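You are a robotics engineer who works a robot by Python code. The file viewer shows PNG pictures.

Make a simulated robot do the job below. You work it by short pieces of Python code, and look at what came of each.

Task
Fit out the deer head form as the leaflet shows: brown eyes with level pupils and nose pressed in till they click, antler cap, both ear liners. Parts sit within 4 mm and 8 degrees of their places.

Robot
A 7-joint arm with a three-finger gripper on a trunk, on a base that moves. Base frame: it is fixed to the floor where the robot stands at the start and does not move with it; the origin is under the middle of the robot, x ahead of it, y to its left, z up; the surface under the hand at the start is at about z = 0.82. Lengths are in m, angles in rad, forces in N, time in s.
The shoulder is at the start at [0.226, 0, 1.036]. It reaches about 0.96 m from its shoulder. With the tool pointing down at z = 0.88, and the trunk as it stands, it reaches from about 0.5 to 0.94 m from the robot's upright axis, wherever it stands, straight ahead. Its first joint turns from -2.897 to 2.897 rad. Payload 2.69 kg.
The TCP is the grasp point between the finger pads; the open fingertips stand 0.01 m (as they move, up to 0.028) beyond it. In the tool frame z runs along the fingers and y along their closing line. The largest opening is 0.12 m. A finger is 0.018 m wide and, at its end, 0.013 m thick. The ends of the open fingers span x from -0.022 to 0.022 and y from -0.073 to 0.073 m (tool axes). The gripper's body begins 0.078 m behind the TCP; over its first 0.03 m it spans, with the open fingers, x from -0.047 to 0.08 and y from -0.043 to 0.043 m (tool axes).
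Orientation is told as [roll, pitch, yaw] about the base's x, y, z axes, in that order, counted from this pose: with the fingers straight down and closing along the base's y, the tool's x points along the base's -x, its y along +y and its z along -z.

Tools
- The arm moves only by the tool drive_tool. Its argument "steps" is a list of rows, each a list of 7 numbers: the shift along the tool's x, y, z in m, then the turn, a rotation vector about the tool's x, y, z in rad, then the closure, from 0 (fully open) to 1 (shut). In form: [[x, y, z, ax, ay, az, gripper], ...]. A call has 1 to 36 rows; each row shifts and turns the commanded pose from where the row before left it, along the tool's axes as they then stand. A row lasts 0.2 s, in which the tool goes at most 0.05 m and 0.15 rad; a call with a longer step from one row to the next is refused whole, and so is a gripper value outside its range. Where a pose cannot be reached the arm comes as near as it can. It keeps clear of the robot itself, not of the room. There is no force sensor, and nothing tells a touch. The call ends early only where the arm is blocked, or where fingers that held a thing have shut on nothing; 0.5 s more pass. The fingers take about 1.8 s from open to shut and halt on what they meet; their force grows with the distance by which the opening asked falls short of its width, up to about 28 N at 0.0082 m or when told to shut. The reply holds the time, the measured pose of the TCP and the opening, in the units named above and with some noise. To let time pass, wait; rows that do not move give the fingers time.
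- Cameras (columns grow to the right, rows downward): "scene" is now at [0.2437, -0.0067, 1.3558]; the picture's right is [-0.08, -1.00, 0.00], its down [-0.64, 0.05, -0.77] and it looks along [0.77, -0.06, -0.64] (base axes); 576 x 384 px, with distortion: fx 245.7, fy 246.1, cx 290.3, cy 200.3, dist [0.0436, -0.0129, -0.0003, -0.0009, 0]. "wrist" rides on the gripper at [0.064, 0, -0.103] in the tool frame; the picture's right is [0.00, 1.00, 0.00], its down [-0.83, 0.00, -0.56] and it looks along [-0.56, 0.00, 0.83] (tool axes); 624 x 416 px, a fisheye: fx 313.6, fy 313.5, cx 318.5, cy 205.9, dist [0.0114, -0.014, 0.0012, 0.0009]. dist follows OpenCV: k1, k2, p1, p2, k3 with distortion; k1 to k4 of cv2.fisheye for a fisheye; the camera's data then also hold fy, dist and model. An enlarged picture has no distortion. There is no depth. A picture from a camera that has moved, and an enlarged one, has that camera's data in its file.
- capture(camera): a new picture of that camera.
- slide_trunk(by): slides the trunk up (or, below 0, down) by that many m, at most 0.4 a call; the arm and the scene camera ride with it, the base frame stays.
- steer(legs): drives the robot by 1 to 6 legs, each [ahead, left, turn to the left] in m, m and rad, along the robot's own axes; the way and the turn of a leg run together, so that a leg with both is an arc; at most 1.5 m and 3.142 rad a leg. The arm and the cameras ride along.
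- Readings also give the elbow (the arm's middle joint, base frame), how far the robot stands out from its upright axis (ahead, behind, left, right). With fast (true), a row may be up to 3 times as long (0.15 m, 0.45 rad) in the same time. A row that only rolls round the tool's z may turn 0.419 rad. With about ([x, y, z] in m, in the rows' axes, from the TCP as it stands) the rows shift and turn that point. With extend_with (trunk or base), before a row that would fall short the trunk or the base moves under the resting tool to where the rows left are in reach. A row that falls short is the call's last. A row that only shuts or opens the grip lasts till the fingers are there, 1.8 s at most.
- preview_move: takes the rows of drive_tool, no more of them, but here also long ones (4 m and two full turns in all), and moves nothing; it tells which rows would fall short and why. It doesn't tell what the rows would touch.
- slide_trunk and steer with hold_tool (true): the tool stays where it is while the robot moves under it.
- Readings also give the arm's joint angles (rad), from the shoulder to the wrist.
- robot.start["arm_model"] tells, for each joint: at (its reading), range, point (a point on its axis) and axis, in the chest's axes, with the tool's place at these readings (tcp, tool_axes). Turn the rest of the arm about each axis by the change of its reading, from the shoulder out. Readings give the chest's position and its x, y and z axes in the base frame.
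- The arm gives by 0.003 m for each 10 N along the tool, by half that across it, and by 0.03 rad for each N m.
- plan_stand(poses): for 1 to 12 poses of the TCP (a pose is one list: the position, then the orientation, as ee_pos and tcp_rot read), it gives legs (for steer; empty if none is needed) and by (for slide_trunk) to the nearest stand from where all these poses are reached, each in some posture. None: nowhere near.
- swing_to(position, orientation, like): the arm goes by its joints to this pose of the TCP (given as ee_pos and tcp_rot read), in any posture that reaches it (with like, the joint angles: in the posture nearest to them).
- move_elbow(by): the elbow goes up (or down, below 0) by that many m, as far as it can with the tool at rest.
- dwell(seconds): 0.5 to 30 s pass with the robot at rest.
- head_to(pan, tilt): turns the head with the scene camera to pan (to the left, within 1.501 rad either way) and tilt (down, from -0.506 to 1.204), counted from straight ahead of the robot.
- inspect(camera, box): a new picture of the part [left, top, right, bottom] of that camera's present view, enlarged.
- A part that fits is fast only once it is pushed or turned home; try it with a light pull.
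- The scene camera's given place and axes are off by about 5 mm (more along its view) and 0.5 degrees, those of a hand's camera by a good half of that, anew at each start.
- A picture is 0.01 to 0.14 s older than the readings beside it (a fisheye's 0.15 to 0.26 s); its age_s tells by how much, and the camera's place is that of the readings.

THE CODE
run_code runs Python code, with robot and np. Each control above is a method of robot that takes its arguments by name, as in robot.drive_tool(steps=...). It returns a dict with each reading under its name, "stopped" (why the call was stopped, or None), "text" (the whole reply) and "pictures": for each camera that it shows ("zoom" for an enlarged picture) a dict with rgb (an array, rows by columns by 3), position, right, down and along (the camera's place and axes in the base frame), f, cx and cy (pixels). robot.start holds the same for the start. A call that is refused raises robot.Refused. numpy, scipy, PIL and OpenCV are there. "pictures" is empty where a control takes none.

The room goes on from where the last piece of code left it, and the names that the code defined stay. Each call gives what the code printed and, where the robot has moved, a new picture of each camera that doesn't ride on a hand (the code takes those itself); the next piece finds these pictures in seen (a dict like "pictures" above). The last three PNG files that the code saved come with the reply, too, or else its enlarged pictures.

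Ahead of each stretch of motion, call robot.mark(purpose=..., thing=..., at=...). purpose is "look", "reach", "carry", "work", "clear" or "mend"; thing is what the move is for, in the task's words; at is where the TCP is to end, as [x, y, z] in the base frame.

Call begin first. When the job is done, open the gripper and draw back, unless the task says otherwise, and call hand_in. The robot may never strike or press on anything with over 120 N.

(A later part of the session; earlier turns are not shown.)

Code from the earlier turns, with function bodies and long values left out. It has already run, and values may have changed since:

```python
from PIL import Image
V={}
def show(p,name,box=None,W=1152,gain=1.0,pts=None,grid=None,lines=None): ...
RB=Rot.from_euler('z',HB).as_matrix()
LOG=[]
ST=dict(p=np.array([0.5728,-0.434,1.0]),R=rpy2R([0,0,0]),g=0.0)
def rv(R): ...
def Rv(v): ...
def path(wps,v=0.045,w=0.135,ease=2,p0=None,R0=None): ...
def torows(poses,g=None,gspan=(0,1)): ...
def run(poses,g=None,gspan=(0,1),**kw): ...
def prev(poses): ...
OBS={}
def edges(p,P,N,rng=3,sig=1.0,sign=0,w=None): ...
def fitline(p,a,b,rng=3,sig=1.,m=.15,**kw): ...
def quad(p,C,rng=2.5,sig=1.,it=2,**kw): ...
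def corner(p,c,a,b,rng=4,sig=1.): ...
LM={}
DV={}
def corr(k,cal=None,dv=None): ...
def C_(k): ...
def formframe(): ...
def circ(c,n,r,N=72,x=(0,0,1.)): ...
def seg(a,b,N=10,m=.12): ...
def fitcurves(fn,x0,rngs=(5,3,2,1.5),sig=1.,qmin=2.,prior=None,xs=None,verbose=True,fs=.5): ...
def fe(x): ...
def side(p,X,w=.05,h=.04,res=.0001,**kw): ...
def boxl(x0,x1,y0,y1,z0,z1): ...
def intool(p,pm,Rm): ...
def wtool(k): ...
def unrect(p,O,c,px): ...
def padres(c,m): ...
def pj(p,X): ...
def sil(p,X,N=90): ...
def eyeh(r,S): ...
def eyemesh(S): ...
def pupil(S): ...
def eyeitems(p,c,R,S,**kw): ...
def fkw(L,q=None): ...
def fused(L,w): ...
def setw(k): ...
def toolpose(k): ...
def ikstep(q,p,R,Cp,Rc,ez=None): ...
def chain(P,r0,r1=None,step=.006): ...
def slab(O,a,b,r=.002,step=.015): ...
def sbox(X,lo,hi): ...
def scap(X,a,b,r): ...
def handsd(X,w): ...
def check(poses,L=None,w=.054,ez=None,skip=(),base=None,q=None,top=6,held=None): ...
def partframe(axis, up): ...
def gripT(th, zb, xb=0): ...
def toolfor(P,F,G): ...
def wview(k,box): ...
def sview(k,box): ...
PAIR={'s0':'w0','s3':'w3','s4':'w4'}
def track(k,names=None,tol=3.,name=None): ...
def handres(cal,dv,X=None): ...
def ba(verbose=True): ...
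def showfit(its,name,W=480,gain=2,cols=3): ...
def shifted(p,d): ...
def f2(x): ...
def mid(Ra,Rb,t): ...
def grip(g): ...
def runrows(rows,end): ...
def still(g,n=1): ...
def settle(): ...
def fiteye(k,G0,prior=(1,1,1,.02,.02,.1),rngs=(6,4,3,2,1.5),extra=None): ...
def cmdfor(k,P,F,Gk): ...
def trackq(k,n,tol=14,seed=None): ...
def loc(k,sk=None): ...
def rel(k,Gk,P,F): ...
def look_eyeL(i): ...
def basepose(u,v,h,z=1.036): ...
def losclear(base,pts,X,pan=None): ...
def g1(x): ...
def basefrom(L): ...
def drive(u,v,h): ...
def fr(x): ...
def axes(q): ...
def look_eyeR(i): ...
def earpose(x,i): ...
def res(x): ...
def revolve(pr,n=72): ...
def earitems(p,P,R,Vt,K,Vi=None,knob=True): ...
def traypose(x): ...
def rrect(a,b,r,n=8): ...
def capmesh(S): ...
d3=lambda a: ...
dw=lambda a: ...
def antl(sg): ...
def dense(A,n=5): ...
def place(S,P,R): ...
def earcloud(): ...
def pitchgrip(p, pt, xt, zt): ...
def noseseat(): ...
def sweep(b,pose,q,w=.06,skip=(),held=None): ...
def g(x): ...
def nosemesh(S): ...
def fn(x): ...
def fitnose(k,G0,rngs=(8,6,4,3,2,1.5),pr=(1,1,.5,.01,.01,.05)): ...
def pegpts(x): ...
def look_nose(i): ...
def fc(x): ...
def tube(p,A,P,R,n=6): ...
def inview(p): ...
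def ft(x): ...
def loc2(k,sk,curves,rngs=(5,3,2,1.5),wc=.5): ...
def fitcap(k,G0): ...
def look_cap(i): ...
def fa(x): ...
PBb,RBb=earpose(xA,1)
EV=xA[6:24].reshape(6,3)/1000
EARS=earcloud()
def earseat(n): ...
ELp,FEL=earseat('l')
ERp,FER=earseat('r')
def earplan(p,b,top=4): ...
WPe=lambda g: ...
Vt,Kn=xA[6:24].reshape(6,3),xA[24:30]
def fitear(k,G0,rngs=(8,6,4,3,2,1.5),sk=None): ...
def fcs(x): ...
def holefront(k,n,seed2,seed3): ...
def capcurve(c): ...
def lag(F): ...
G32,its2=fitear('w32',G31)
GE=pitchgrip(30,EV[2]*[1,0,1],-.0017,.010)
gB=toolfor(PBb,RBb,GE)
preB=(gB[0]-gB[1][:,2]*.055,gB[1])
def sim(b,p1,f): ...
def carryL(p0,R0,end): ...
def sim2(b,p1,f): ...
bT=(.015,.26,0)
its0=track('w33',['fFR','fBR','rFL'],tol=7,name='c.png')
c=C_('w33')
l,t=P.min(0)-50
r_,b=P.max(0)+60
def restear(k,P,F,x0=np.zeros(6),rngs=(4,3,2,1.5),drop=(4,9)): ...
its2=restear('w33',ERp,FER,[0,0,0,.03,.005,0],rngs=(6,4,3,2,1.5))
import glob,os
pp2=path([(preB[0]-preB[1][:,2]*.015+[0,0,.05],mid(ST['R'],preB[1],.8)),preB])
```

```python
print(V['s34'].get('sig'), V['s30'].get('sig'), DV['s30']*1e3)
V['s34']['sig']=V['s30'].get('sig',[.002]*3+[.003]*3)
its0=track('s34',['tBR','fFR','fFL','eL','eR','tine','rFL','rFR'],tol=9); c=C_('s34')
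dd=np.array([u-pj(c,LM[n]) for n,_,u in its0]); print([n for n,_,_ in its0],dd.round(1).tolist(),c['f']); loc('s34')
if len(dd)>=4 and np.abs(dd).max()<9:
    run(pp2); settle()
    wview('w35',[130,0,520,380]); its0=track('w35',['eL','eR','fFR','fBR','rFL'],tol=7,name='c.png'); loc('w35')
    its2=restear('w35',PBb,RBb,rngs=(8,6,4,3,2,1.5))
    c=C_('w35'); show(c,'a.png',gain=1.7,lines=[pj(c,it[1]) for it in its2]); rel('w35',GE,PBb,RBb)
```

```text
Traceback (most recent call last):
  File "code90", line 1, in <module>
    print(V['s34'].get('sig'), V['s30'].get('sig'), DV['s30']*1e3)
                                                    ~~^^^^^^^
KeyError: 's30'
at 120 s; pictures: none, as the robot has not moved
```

```python
print({k:(v*1e3).round(1).tolist() for k,v in DV.items() if k[0]=='s'}); print({k:V[k].get('sig') for k in V if k[0]=='s' and 'sig' in V[k]})
its0=track('s34',['tBR','fFR','fFL','eL','eR','tine','rFL','rFR'],tol=9); c=C_('s34')
dd=np.array([u-pj(c,LM[n]) for n,_,u in its0]); print([n for n,_,_ in its0],dd.round(1).tolist(),c['f']); loc('s34')
```

```text
{'s0': [-0.2, 0.1, 0.0, 0.1, -0.0, -0.0], 's1': [-0.1, 0.1, -0.0, 0.0, 0.2, 0.5], 's2': [-0.1, 0.2, 0.0, -0.1, -0.1, -0.2], 's3': [-0.2, -0.1, 0.0, -0.3, 0.2, -0.3], 's4': [-0.2, -0.2, -0.0, -0.1, -0.0, -0.3], 's6': [-0.1, -0.3, -0.1, 0.1, 0.0, -0.3], 's7': [0.0, -0.3, -0.1, 0.1, 0.0, -0.3], 's8': [0.1, -0.2, -0.2, 0.2, -0.0, -0.1], 's9': [0.1, -0.3, -0.2, 0.1, -0.0, 0.1], 's10': [-0.0, -0.1, -0.0, -0.0, 0.0, 0.0], 's12': [0.1, -0.2, 0.1, -0.2, -0.0, -0.0], 's15': [-0.1, 0.2, 0.0, 0.1, -0.1, 0.3], 's16': [-0.0, 0.2, 0.0, -0.0, -0.1, 0.3], 's17': [0.1, 0.2, 0.1, 0.2, 0.2, 0.3], 's18': [-0.1, 0.2, 0.1, 0.2, -0.0, 0.2], 's19': [-0.1, 0.3, 0.0, 0.1, -0.1, 0.1], 's20': [-0.1, 0.3, -0.0, 0.2, -0.1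, 0.0], 's21': [0.1, 0.2, 0.1, 0.1, 0.0, 0.3], 's22': [0.0, 0.1, 0.2, 0.2, 0.0, 0.4], 's23': [0.1, 0.1, -0.0, 0.1, -0.1, 0.3], 's24': [-0.1, 0.1, 0.1, 0.1, -0.0, 0.3], 's25': [-0.0, 0.1, 0.0, 0.1, -0.1, 0.4], 's26': [-0.0, 0.1, 0.0, 0.1, -0.0, 0.3], 's27': [-0.1, 0.1, 0.1, 0.2, -0.1, 0.3], 's28': [0.1, 0.0, 0.1, 0.2, 0.0, 0.4]}
{}
['tBR', 'fFR', 'fFL', 'eL', 'tine', 'rFL', 'rFR'] [[-0.9, 0.3], [-1.0, 0.0], [-1.0, 0.3], [-1.0, -0.1], [-1.2, 0.1], [-1.0, 0.2], [-1.2, 0.1]] 1470.0
s34 [-0.2 -0.1  0.1 -0.2  0.  -0.4] tBR:0.1 fFR:0.1 fFL:0.1 eL:0.2 tine:0.1 rFL:0.1 rFR:0.0
at 120 s; pictures: none, as the robot has not moved
```

```python
run(pp2); settle()
wview('w35',[130,0,520,380]); its0=track('w35',['eL','eR','fFR','fBR','rFL','tine'],tol=7,name='c.png'); loc('w35')
c=C_('w35'); show(c,'b.png',gain=1.7,lines=[pj(c,it[1]) for it in earitems(c,PBb,RBb,Vt,Kn)]); rel('w35',GE,PBb,RBb)
```

```text
t 123.2 ee [ 0.6157 -0.2979  0.9736] bench [0.6795 0.0782 0.9736] grip 0.0834 q [-0.379, 1.962, 1.581, 2.304, 2.107, 1.974, -2.187] elbow(b) [0.5617 0.3492 1.1735] chest [0.2575, 0.1415, 1.0378] stopped None
   err tool mm [ 6.7473 -0.2039 -2.2306] mrad [-0.4542  0.8359 -6.0784]  cam in cmd tool [  70.629     0.0878 -104.7842] cam in meas tool [  63.9643    0.7269 -102.4999] [-0.4644 -0.4601  1.5178]
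t 123.7 ee [ 0.6156 -0.2979  0.9735] bench [0.6794 0.0781 0.9735] grip 0.0834 q [-0.379, 1.962, 1.581, 2.304, 2.107, 1.974, -2.187] elbow(b) [0.5617 0.3492 1.1735] chest [0.2575, 0.1415, 1.0378] stopped None
   err tool mm [ 6.6117 -0.1841 -2.2655] mrad [-0.4542  0.8359 -6.0784]  cam in cmd tool [  70.58      0.1077 -104.8691] cam in meas tool [  64.051     0.7274 -102.5499] [-0.4645 -0.4599  1.5181]
w35 [ 1.6  1.5  0.5 -0.5 -0.6 -6.3] eL:4.6 eR:8.2 fFR:3.9 rFL:3.2 tine:24.9
w35 part in seat frame mm [-44.7799   1.2014  34.626 ] deg [-0.264  -0.0684 -0.338 ] | true-cmd [ 7.5243 -1.7185 -1.169 ] [-7.412   1.194  -1.0402]
at 124 s; pictures: scene, c.png, b.png
```

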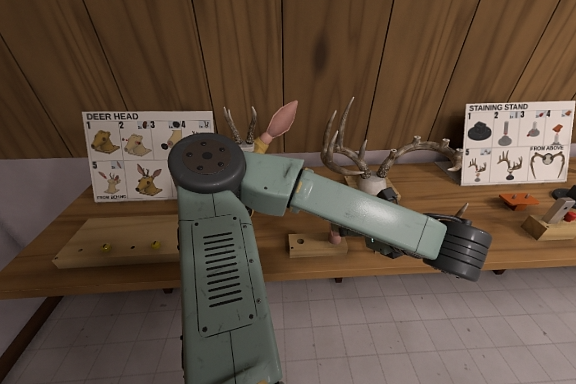

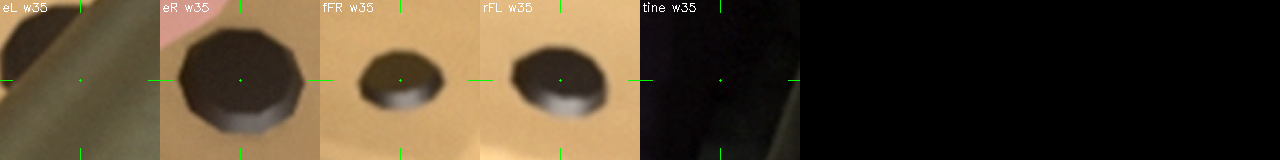

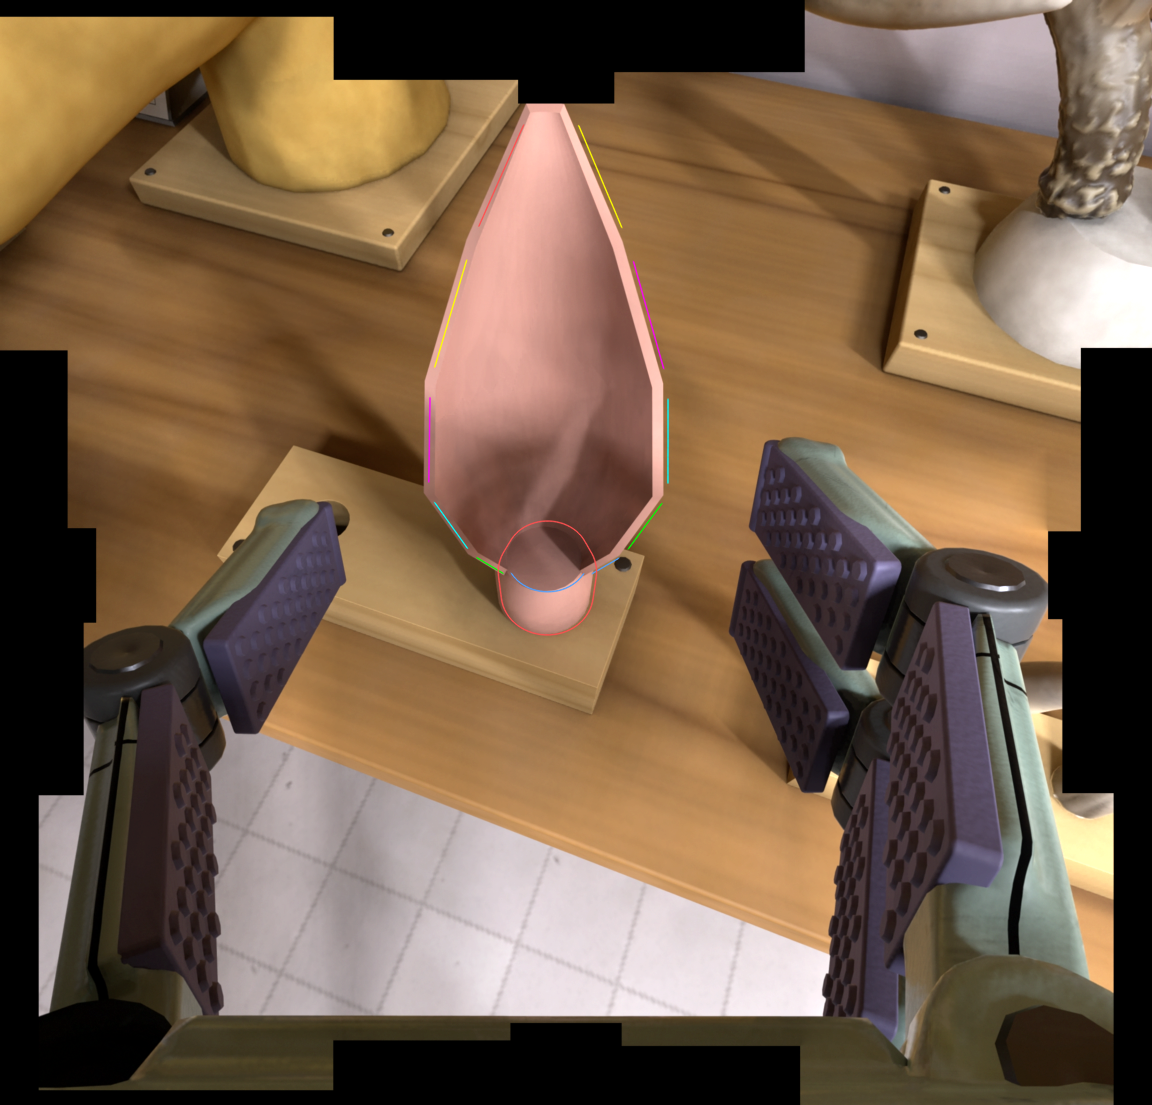

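```python
for n in('eL','tine'): OBS.pop((n,'w35'),None)
track('w35',['fFL'],tol=7); loc('w35')
def restear2(k,P,F,x0=np.zeros(6),rngs=(4,3,2,1.5),drop=()):
    ks=k if isinstance(k,list) else [k]; cs=[C_(j) for j in ks]
    def g(x):
        out=[]
        for c in cs:
            its=earitems(c,P+F@x[:3]/1000,F@Rv(x[3:]),Vt,Kn); out+=[it for j,it in enumerate(its) if j not in drop]
        return out
    x=fitcurves(g,np.array(x0,float),rngs=rngs,prior=lambda x:np.tile(x/np.array([1,1,1,.05,.05,.05])*.3,3),xs=[1,1,1,.02,.02,.02])
    print('ear at rest mm',x[:3],'deg',np.degrees(x[3:])); return P+F@x[:3]/1000,F@Rv(x[3:]),g(x)
PB2,RB2,its2=restear2('w35',PBb,RBb,rngs=(8,6,4,3,2,1.5))
c=C_('w35'); show(c,'b.png',gain=1.7,lines=[pj(c,it[1]) for it in its2],W=900); rel('w35',GE,PB2,RB2)
# how did liner A end up in the hand against its plan?
GA=pitchgrip(25,EV[2]*[1,0,1],-.0017,.010); pt=EV[2]*[1,0,1]
print('A grip point in tool',(G32[0]+G32[1]@pt)*1e3,np.degrees(rv(GA[1].T@G32[1])))
for k in ['w28','w29','w30']: 
    try: rel(k,GA,ERp,FER)
    except Exception as e: print(e)
pp=path([cmdfor('w35',PB2,RB2,GE)+(.02,)],ease=1); prev(pp); check(pp,w=.08)
```

```text
w35 [ 1.3 -0.1  0.3 -0.8 -0.  -0.4] eR:0.4 fFR:0.2 rFL:0.1 fFL:0.1
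n 187 mad px 0.12 sd [0.0088 0.006  0.0109 0.0001 0.0002 0.0004]
ear at rest mm [ 0.066  -0.0018  0.0687] deg [-0.0086 -0.0509 -0.0018]
w35 part in seat frame mm [-44.8059  -0.316   34.3767] deg [-0.2808  0.0104 -0.0014] | true-cmd [ 7.367  -0.1266 -1.0205] [-2.5747  0.7077 -4.3439]
A grip point in tool [-0.7871  0.5437 10.0363] [-0.2065  0.486  -0.191 ]
w28 part in seat frame mm [-312.1965 -163.2469 -104.8216] deg [-42.2612 -14.6446 -18.0359] | true-cmd [ 4.8301  0.7843 -0.0095] [-2.689  -0.1113 -3.56  ]
w29 part in seat frame mm [-259.4999 -192.7235 -110.159 ] deg [-42.2909 -14.7388 -18.0333] | true-cmd [ 4.2018 -0.421   0.22  ] [-5.9626  1.3605 -7.1844]
w30 part in seat frame mm [ 1.8227  3.0841 43.9171] deg [-0.1022 -0.4682  0.533 ] | true-cmd [ 2.1773 -4.6355  0.3958] [ 2.8514  0.1561 -7.1739]
4 rows; every row is in reach
 ik err 0.0000 lim 0.03 q [-0.42  1.92  1.71  2.25  2.24  1.86 -2.15] elbow [0.566 0.364 1.157] wrist [0.53 0.02 1.05]
   earR/thumb 7@4, earR/fingers 8@3, estand/fingers 48@4, estand/thumb 58@4, tines/fingers 64@4, bench/fingers 80@4
at 124 s; pictures: scene, b.png
```

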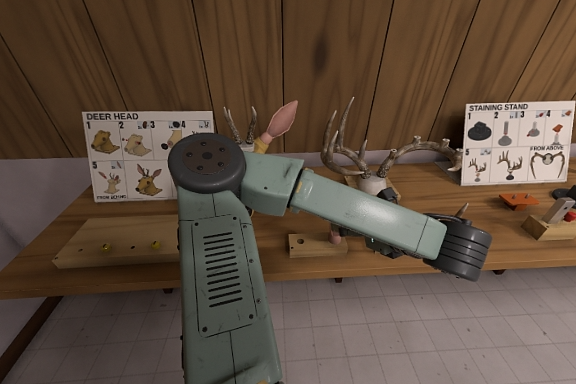

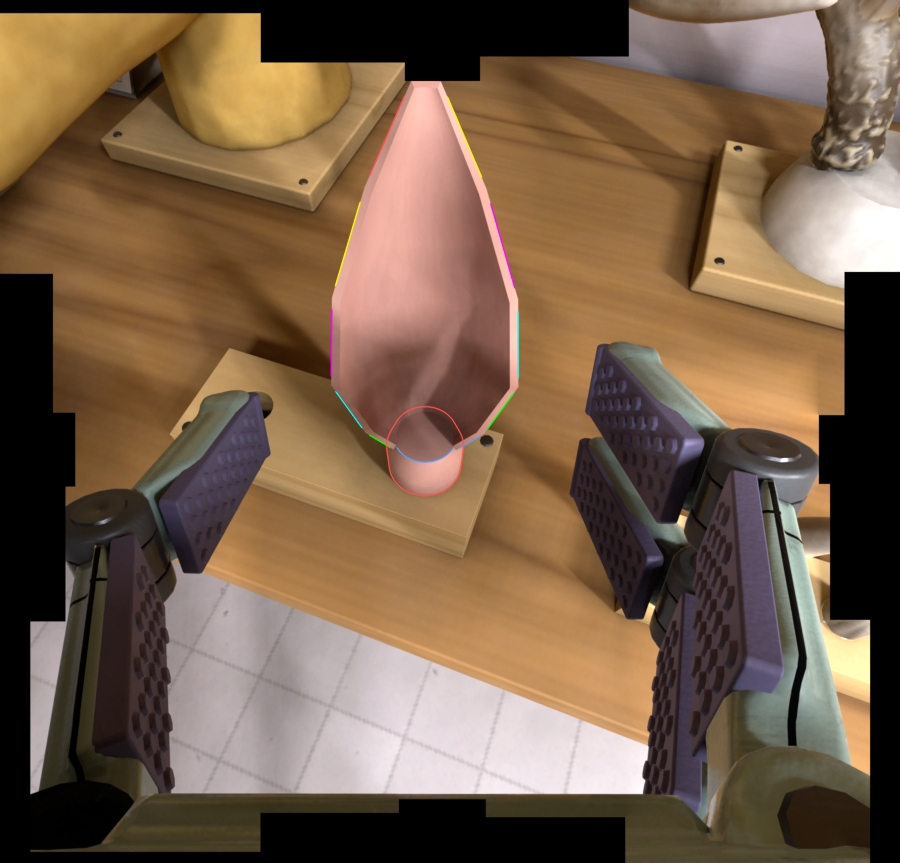

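```python
r=runrows(torows(pp,g=.35,gspan=(.5,1))+still(1.0,2),pp[-1])
wview('w36',[150,0,500,380]); DV['w36']=DV['w35'].copy(); its0=track('w36',['eL','eR','fFR','rFL','fFL'],tol=4,name='c.png'); loc('w36')
G36,its2=fitear('w36',GE); rel('w36',G36,PB2,RB2); print('grip point in tool',(G36[0]+G36[1]@pt)*1e3)
c=C_('w36'); show(c,'b.png',gain=1.7,lines=[pj(it[0],it[1]) for it in its2],W=1000)
```

```text
t 126.0 ee [ 0.6594 -0.3076  0.939 ] bench [0.7216 0.0934 0.939 ] grip 0.0636 q [-0.421, 1.923, 1.689, 2.243, 2.227, 1.868, -2.143] elbow(b) [0.5634 0.3631 1.1626] chest [0.2575, 0.1415, 1.0378] stopped None
   err tool mm [ 6.4916  0.4836 -2.1567] mrad [ 5.8715 -0.4048 -7.3154]  cam in cmd tool [  71.513     0.2452 -104.757 ] cam in meas tool [  64.9821   -0.3653 -102.6248] [-0.4627 -0.4595  1.5173]
w36 [ 1.6 -0.1  0.5 -1.3  1.5 -2.5] eL:0.4 fFR:0.2 rFL:0.1 fFL:0.3
n 148 mad px 0.15 sd [0.0095 0.0032 0.0108 0.0003 0.0002 0.0002]
ear in hand: shift at grip [-0.191   0.4905  0.0689] deg [ 0.1847  0.0692 -0.2202] root shift (ear axes) [ 0.0611 -0.6276 -0.1997]
w36 part in seat frame mm [ 0.3615 -0.8245  0.0647] deg [-0.0583  0.0634  0.5438] | true-cmd [ 7.8874  0.1905 -0.7435] [ 1.9005 -1.6242 -6.1322]
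grip point in tool [-1.9037  0.5482 10.0763]
at 126 s; pictures: scene, c.png, b.png
```

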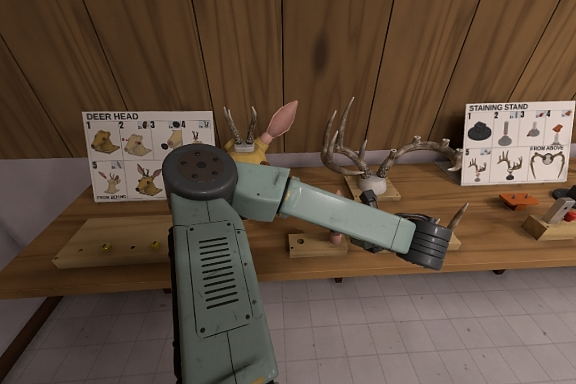

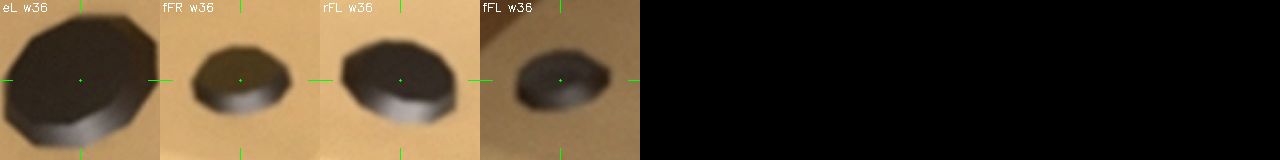

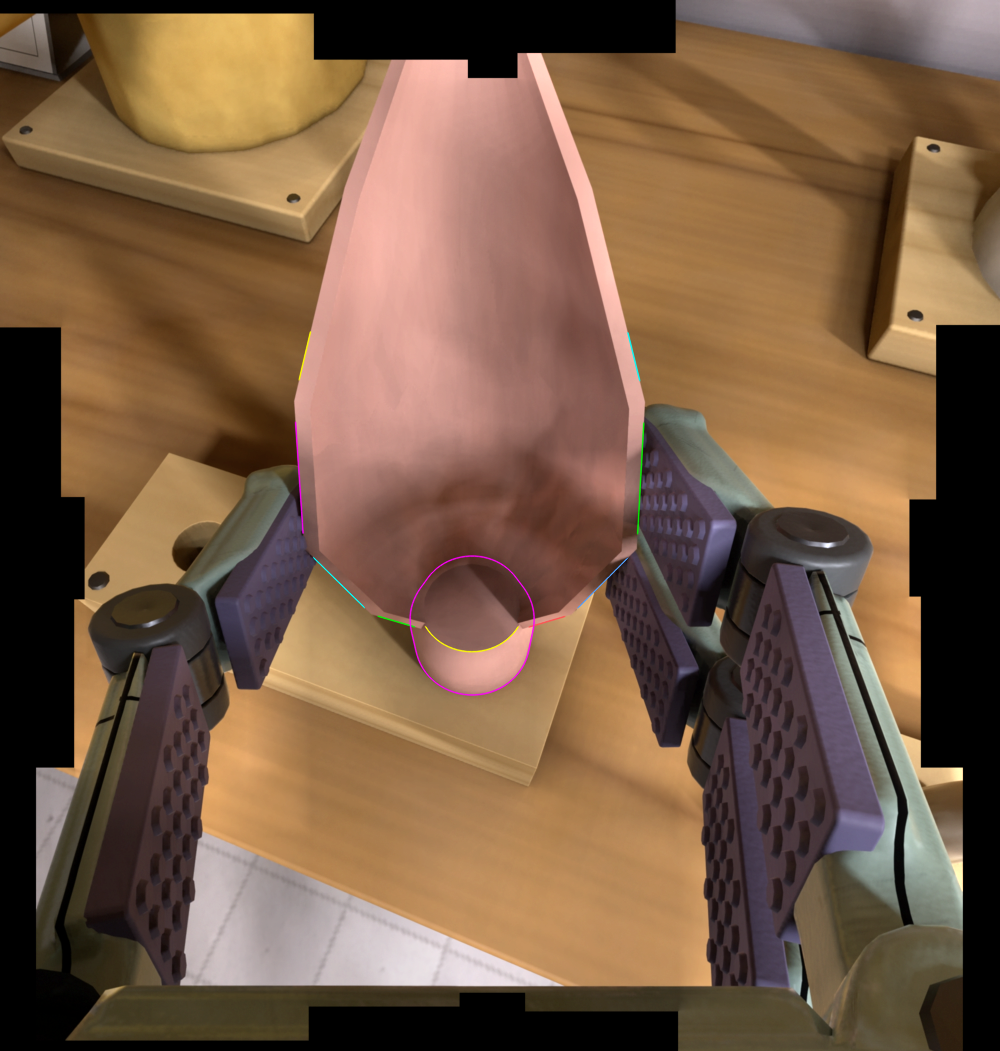

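```python
PEG=np.array([[0,0,-z,.007] for z in(.005,.012,.019)])
HEb=place(np.vstack([EARS,PEG]),*G36)
sL=toolfor(ELp+FEL[:,2]*.046+FEL[:,0]*.002,FEL,G36); sLc=(sL[0]-[0,0,.004],sL[1])
p0,R0=ST['p'].copy(),ST['R'].copy()
pp=path([(p0+[0,0,.028],R0,.009),(p0+RB@[.005,.012,.09],mid(R0,sL[1],.03),.03),(RB@[.775,.25,1.135],mid(R0,sL[1],.35)),(RB@[.875,.46,1.155],mid(R0,sL[1],.8)),(RB@[.955,.51,1.143],mid(R0,sL[1],.97),.04),sLc+(.03,)])
prev(pp); check(pp[7:],w=.064,skip=('earR',),held=HEb,top=10)
q=LOG[-1]['joint angles']
for i,(p,R) in enumerate(pp):
    q=check([(p,R)],w=.064,skip=('earR',),held=HEb,top=0,q=q); k=min(check.best,key=check.best.get); print(i,(RB.T@p).round(3),q.round(2),k,round(check.best[k][0]*1e3),(RB.T@check.pts[3]).round(2))
```

```text
22 rows; every row is in reach
 ik err 0.0000 lim 0.12 q [-0.76  1.66  0.85  0.58  1.43  1.2  -0.14] elbow [0.519 0.483 1.094] wrist [0.83  0.603 1.235]
   stubs/held 17@15, form/held 32@15, cap/fingers 34@10, cap/held 38@11, eyes/held 48@10, estand/held 71@0, rack/fingers 85@0, leaflet/held 85@15, leaflet/thumb 92@15, cap/thumb 93@8
0 [0.72  0.093 0.932] [-0.42  1.92  1.7   2.25  2.24  1.87 -2.15] ('estand', 'held') 2 [0.57 0.36 1.16]
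1 [0.72  0.093 0.933] [-0.42  1.92  1.7   2.25  2.24  1.87 -2.15] ('estand', 'held') 1 [0.57 0.36 1.16]
2 [0.72  0.093 0.936] [-0.42  1.92  1.7   2.25  2.23  1.87 -2.14] ('estand', 'held') -2 [0.57 0.36 1.16]
3 [0.72  0.093 0.944] [-0.43  1.93  1.67  2.25  2.22  1.87 -2.13] ('estand', 'held') -6 [0.56 0.37 1.16]
4 [0.72  0.093 0.957] [-0.44  1.95  1.64  2.25  2.19  1.87 -2.11] ('estand', 'held') -7 [0.56 0.37 1.17]
5 [0.721 0.095 0.976] [-0.46  1.97  1.59  2.24  2.16  1.87 -2.08] ('estand', 'held') 11 [0.55 0.37 1.18]
6 [0.723 0.101 1.008] [-0.51  2.    1.51  2.23  2.11  1.85 -2.02] ('estand', 'held') 42 [0.54 0.39 1.19]
7 [0.728 0.112 1.037] [-0.58  2.02  1.42  2.23  2.08  1.82 -1.96] ('estand', 'held') 71 [0.53 0.41 1.2 ]
8 [0.736 0.138 1.068] [-0.71  2.02  1.31  2.23  2.05  1.75 -1.86] ('rack', 'fingers') 101 [0.51 0.44 1.2 ]
9 [0.748 0.175 1.098] [-0.87  1.98  1.19  2.21  2.02  1.66 -1.74] ('rack', 'held') 115 [0.48 0.48 1.19]
10 [0.762 0.215 1.123] [-1.    1.91  1.09  2.18  1.99  1.56 -1.6 ] ('form', 'held') 122 [0.45 0.52 1.17]
11 [0.776 0.253 1.136] [-1.09  1.84  1.03  2.14  1.96  1.47 -1.47] ('form', 'held') 100 [0.43 0.55 1.15]
12 [0.79  0.292 1.142] [-1.16  1.76  1.    2.08  1.92  1.39 -1.35] ('form', 'held') 77 [0.41 0.57 1.12]
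13 [0.803 0.337 1.147] [-1.22  1.68  0.97  2.    1.86  1.32 -1.2 ] ('form', 'held') 55 [0.39 0.58 1.1 ]
14 [0.819 0.381 1.151] [-1.25  1.62  0.94  1.89  1.78  1.27 -1.04] ('form', 'held') 43 [0.38 0.59 1.08]
15 [0.839 0.421 1.154] [-1.24  1.58  0.92  1.75  1.7   1.24 -0.88] ('form', 'held') 42 [0.38 0.59 1.06]
16 [0.864 0.452 1.155] [-1.2   1.56  0.9   1.58  1.63  1.22 -0.74] ('cap', 'fingers') 40 [0.4  0.58 1.05]
17 [0.896 0.473 1.154] [-1.13  1.56  0.89  1.39  1.57  1.21 -0.61] ('cap', 'fingers') 34 [0.42 0.57 1.05]
18 [0.931 0.495 1.149] [-1.04  1.56  0.86  1.16  1.5   1.21 -0.46] ('cap', 'held') 38 [0.45 0.55 1.06]
19 [0.958 0.512 1.142] [-0.95  1.59  0.85  0.95  1.46  1.22 -0.33] ('stubs', 'held') 49 [0.47 0.53 1.07]
20 [0.985 0.513 1.135] [-0.86  1.62  0.84  0.76  1.44  1.22 -0.23] ('stubs', 'held') 33 [0.5  0.51 1.08]
21 [1.004 0.507 1.129] [-0.79  1.65  0.84  0.64  1.44  1.21 -0.17] ('stubs', 'held') 22 [0.51 0.49 1.09]
22 [1.013 0.503 1.125] [-0.75  1.66  0.84  0.58  1.44  1.2  -0.14] ('stubs', 'held') 17 [0.52 0.48 1.09]
at 126 s; pictures: scene
```

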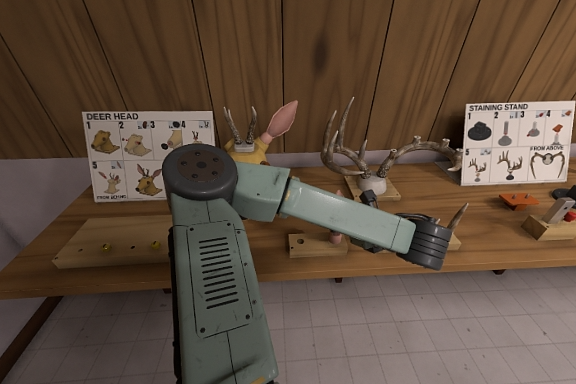

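```python
pp=path([(p0+[0,0,.028],R0,.009),(p0+RB@[.005,.012,.09],mid(R0,sL[1],.03),.03),(RB@[.772,.25,1.135],mid(R0,sL[1],.35)),(RB@[.862,.465,1.156],mid(R0,sL[1],.8)),(RB@[.953,.518,1.143],mid(R0,sL[1],.97),.04),sLc+(.03,)])
r=prev(pp); check(pp[7:],w=.064,skip=('earR',),held=HEb,top=8); assert 'every row' in r['text']
robot.mark(purpose='carry',thing='ear liner',at=toolfor(ELp,FEL,G36)[0].tolist())
run(pp); settle()
wview('w37',[130,0,520,380]); sview('s37',[110,50,400,270]); PAIR['s37']='w37'
G37,its2=fitear('w37',G36)
c=C_('w37'); show(c,'a.png',gain=1.7,lines=[pj(c,capcurve(c)[0][1]),pj(c,[LM['l%d'%(i%4)] for i in range(5)])]+[pj(it[0],it[1]) for it in its2],grid=200); show(V['s37'],'b.png',gain=1.5)
rel('w37',G37,ELp,FEL)
```

```text
23 rows; every row is in reach
 ik err 0.0000 lim 0.13 q [-0.75  1.66  0.84  0.58  1.43  1.2  -0.14] elbow [0.519 0.483 1.094] wrist [0.83  0.603 1.235]
   stubs/held 17@16, form/held 32@16, cap/fingers 45@11, cap/held 47@11, eyes/held 49@11, estand/held 66@0, rack/fingers 82@0, leaflet/held 85@16
t 131.1 ee [ 1.125  -0.1167  1.1308] bench [1.0126 0.5039 1.1308] grip 0.0636 q [-0.747, 1.665, 0.822, 0.574, 1.454, 1.206, -0.143] elbow(b) [0.5242 0.4796 1.094 ] chest [0.2576, 0.1415, 1.0378] stopped None
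   err tool mm [ 3.4032  2.7213 -3.3359] mrad [-0.487   5.444  -0.3282]  cam in cmd tool [  66.6339    3.3881 -105.7168] cam in meas tool [  63.7869    0.7374 -102.0349] [-0.4612 -0.461   1.5164]
t 131.6 ee [ 1.1248 -0.1166  1.1309] bench [1.0123 0.5039 1.1309] grip 0.0636 q [-0.747, 1.665, 0.822, 0.576, 1.452, 1.206, -0.143] elbow(b) [0.5242 0.4796 1.094 ] chest [0.2576, 0.1415, 1.0378] stopped None
   err tool mm [ 3.307   2.8038 -3.5455] mrad [-0.487   5.444  -0.3282]  cam in cmd tool [  66.5377    3.4706 -105.9265] cam in meas tool [  63.7869    0.7374 -102.0349] [-0.4621 -0.4609  1.5163]
n 152 mad px 0.12 sd [0.0077 0.0025 0.0087 0.0002 0.0001 0.0002]
ear in hand: shift at grip [-0.1095 -0.008   0.1007] deg [ 0.0407 -0.0868 -0.0241] root shift (ear axes) [-0.0888  0.0079 -0.1452]
w37 part in seat frame mm [ 1.9456 -0.3162 47.2853] deg [ 0.04   -0.2065 -0.0012] | true-cmd [ 3.1847  3.1152 -2.872 ] [-0.3646  5.1161  1.0499]
at 132 s; pictures: scene, a.png, b.png
```

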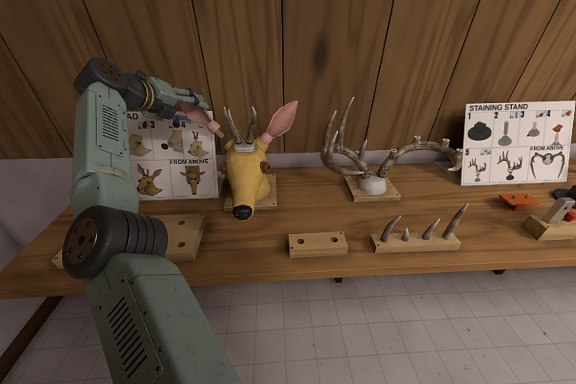

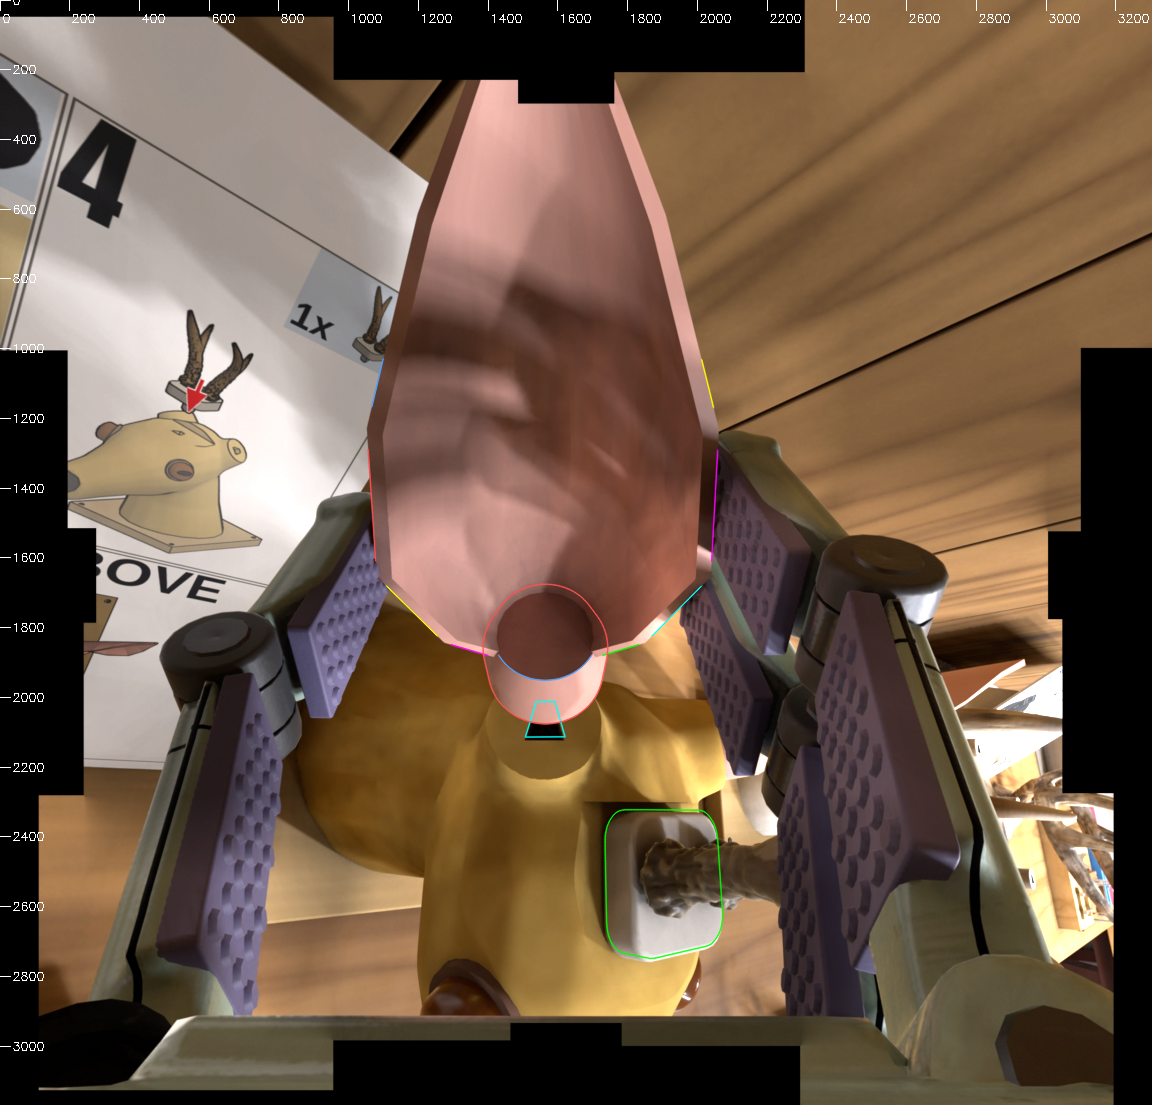

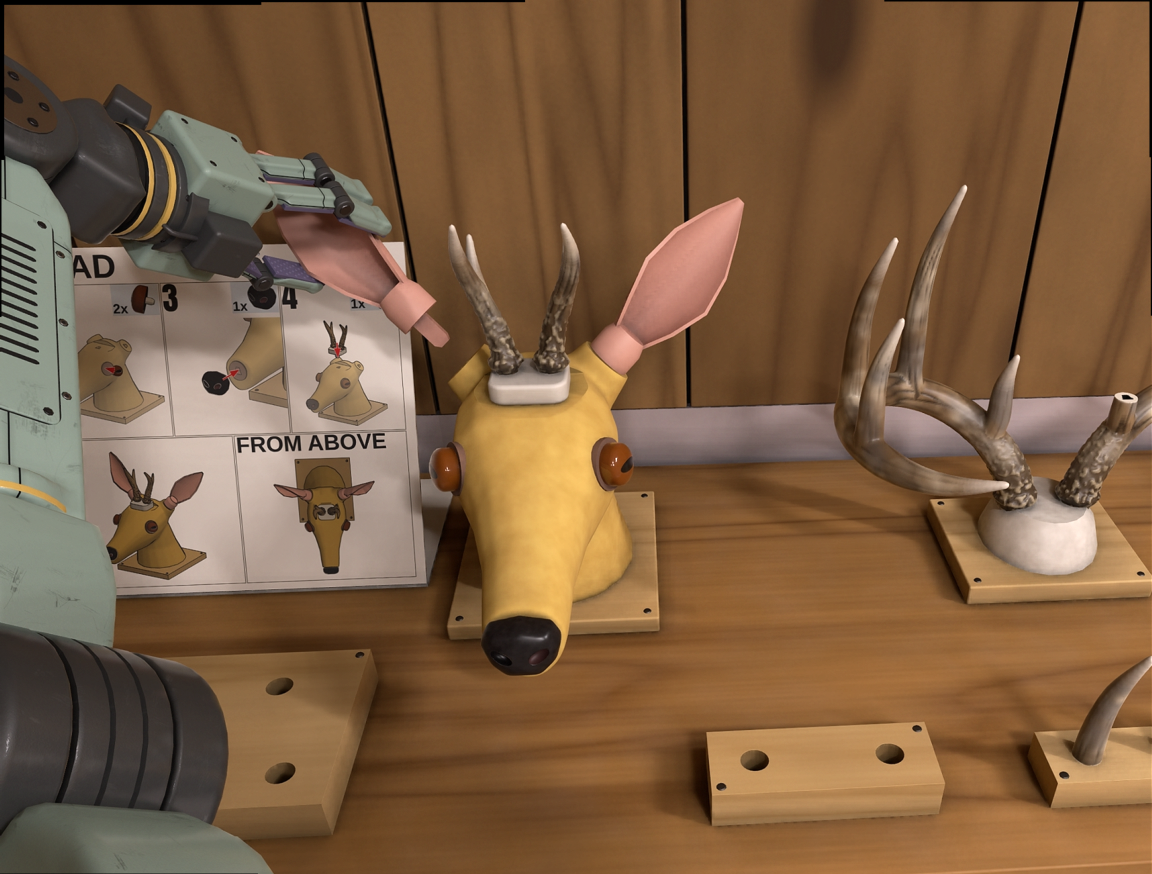

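```python
c=C_('w37'); P=pj(c,[LM['l2'],LM['l3']]); print(P)
holefront('w37','l',P[0]+[-3,10],P[1]+[-3,10])
its0=track('s37',['tBR','fFR','fFL','fBR','eL','eR','tine','rFL','rFR'],tol=4,name='c.png')
loc('w37','s37'); its=loc2('w37','s37',capcurve); rel('w37',G37,ELp,FEL)
print('hole mean in seat',FEL.T@(np.mean([LM['l%d'%i] for i in range(4)],0)-ELp)*1e3)
c=C_('w37'); o1=show(c,None,box=[1250,1800,2250,2850],W=800,gain=1.7,lines=[pj(c,its[0][1]),pj(c,[LM['l%d'%(i%4)] for i in range(5)])])
s=C_('s37'); tp,tR=toolpose('w37'); Pe,Re=tp+tR@G37[0],tR@G37[1]; u=pj(s,ELp)
o2=show(s,None,box=[u[0]-330,u[1]-350,u[0]+70,u[1]+70],W=800,gain=1.5,lines=[pj(s,it[1]) for it in earitems(s,Pe,Re,Vt,Kn)]+[pj(s,[ELp,ELp+FEL[:,2]*.06])])
Image.fromarray(np.hstack([o1,o2])).save('a.png')
_=restear2('s37',ERp,FER,[0,0,0,.022,0,0],rngs=(2,1.5,1))
```

```text
[[1619.2196 2111.7499]
 [1505.3034 2112.58  ]]
w37 [ 0.9 -0.8  0.  -1.  -0.   0.6] l2:0.7 l3:0.4
s37 [-0.2 -0.1  0.2 -0.1  0.1 -0.4] tBR:0.1 fFR:0.1 fFL:0.2 fBR:0.4 eL:0.2 eR:0.1 tine:0.1 rFL:0.1
 hand [ 0.  -0.   0.1  0.1  0.1 -0.  -0.2 -0.2] 3
w37 [ 0.9 -0.9  0.  -0.8 -0.5 -1.3] pts [[0.4, -1.2], [-0.0, -0.0]] hand [ 0.  -0.  -0.1  0.1  0.1 -0.1 -0.2 -0.2]
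w37 part in seat frame mm [ 3.1649 -0.5944 47.3249] deg [ 0.0284 -0.1892 -0.0903] | true-cmd [ 3.8497  3.3385 -1.8154] [-1.812   4.8169  1.651 ]
hole mean in seat [ 0.1581 -0.0005  0.0552]
n 194 mad px 0.08 sd [0.109  0.0311 0.0099 0.0002 0.0008 0.0005]
ear at rest mm [ 0.3419 -0.3986  0.3817] deg [ 1.1802 -0.2671 -0.3528]
at 132 s; pictures: c.png, a.png
```

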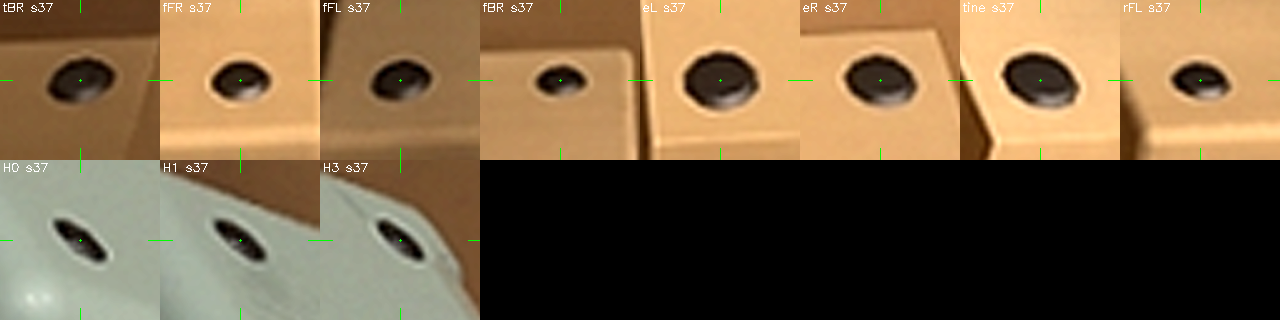

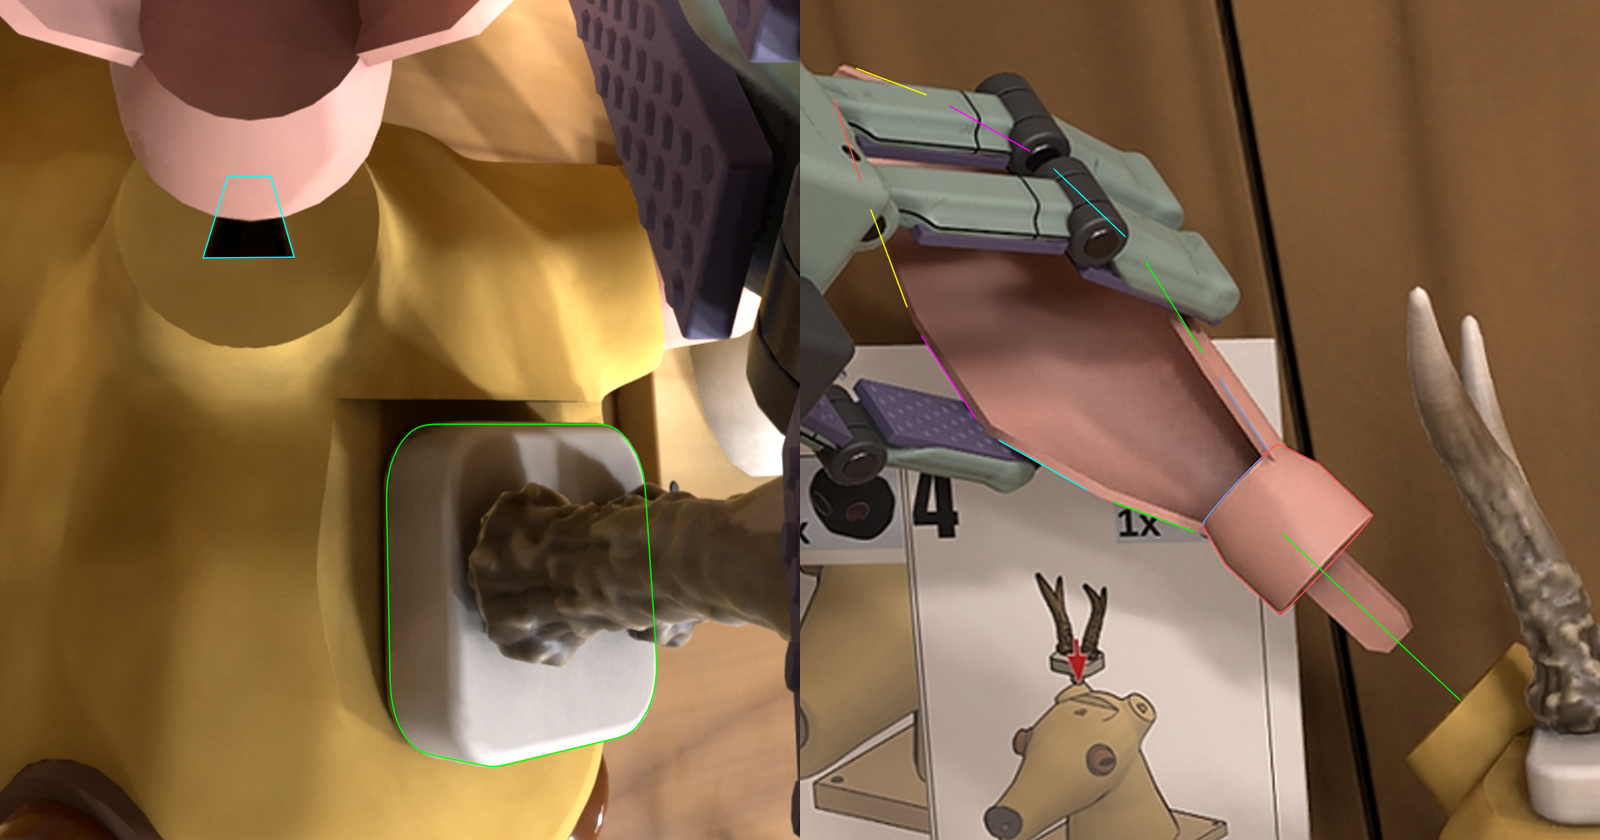

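```python
PL=ELp+FEL[:,0]*.0002
pp=path([cmdfor('w37',PL+FEL[:,2]*.037,FEL,G37)+(.012,), cmdfor('w37',PL+FEL[:,2]*.027,FEL,G37)+(.01,)],ease=1)
run(pp); settle()
def meas(n,prevn,G):
    w,s_='w%d'%n,'s%d'%n
    wview(w,[150,0,500,380]); sview(s_,[130,70,360,265]); PAIR[s_]=w; DV[w]=DV['w%d'%prevn].copy(); DV[s_]=DV['s%d'%prevn].copy()
    track(s_,['tBR','fFR','fFL','fBR','eL','eR'],tol=4); loc(w,s_); its=loc2(w,s_,capcurve); Gn,its2=fitear(w,G,rngs=(6,4,3,2,1.5)); rel(w,Gn,ELp,FEL)
    c=C_(w); u=pj(c,ELp); o1=show(c,None,box=[u[0]-400,u[1]-300,u[0]+700,u[1]+855],W=800,gain=1.7,lines=[pj(c,its[0][1])])
    s=C_(s_); tp,tR=toolpose(w); Pe,Re=tp+tR@Gn[0],tR@Gn[1]; u=pj(s,ELp)
    o2=show(s,None,box=[u[0]-230,u[1]-240,u[0]+70,u[1]+75],W=800,gain=1.5,lines=[pj(s,it[1]) for it in earitems(s,Pe,Re,Vt,Kn)[:-1]]+[pj(s,[ELp,ELp+FEL[:,2]*.06])])
    h=min(len(o1),len(o2)); Image.fromarray(np.hstack([o1[:h],o2[:h]])).save('a.png'); return Gn
G38=meas(38,37,G37)
```

```text
t 132.5 ee [ 1.1146 -0.1258  1.1157] bench [1.0087 0.4907 1.1157] grip 0.0636 q [-0.798, 1.604, 0.845, 0.733, 1.473, 1.18, -0.232] elbow(b) [0.5112 0.4979 1.0743] chest [0.2576, 0.1415, 1.0378] stopped None
   err tool mm [ 4.208   2.4963 -1.5873] mrad [ 2.715   3.3305 -2.7029]  cam in cmd tool [  67.3305    1.8685 -105.972 ] cam in meas tool [  63.4717   -0.7398 -104.172 ] [-0.4618 -0.461   1.516 ]
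t 133.0 ee [ 1.1145 -0.1259  1.1159] bench [1.0086 0.4905 1.1159] grip 0.0636 q [-0.798, 1.606, 0.845, 0.731, 1.473, 1.182, -0.23] elbow(b) [0.5112 0.4979 1.0743] chest [0.2576, 0.1415, 1.0378] stopped None
   err tool mm [ 4.2256  2.7335 -1.6456] mrad [ 1.6003  1.9561 -1.771 ]  cam in cmd tool [  67.3863    1.9372 -106.0186] cam in meas tool [  63.3662   -0.8512 -104.2479] [-0.4606 -0.4606  1.5154]
w38 [-0.  -0.8  0.7  0.8  0.6  0.2] 
s38 [-0.2 -0.1  0.2 -0.2  0.3 -0.3] tBR:0.2 fFR:0.2 fFL:0.1 fBR:0.1 eL:0.1 eR:0.1
 hand [-0.2 -0.2 -0.   0.1  0.1 -0.1 -0.2  0. ] 3
w38 [ 0.3 -0.9  0.6  0.4  0.7 -0.2] pts  hand [-0.2 -0.2 -0.   0.1  0.1 -0.1 -0.2 -0. ]
n 152 mad px 0.14 sd [0.0091 0.0031 0.0104 0.0003 0.0002 0.0002]
ear in hand: shift at grip [0.0075 0.0042 0.0055] deg [0.0038 0.0031 0.0121] root shift (ear axes) [0.0129 0.0131 0.0038]
w38 part in seat frame mm [ 0.5519  0.2879 27.515 ] deg [0.0091 0.1788 0.366 ] | true-cmd [ 4.6435  3.187  -1.5934] [ 3.7157  1.6331 -1.6386]
at 133 s; pictures: scene, a.png
```

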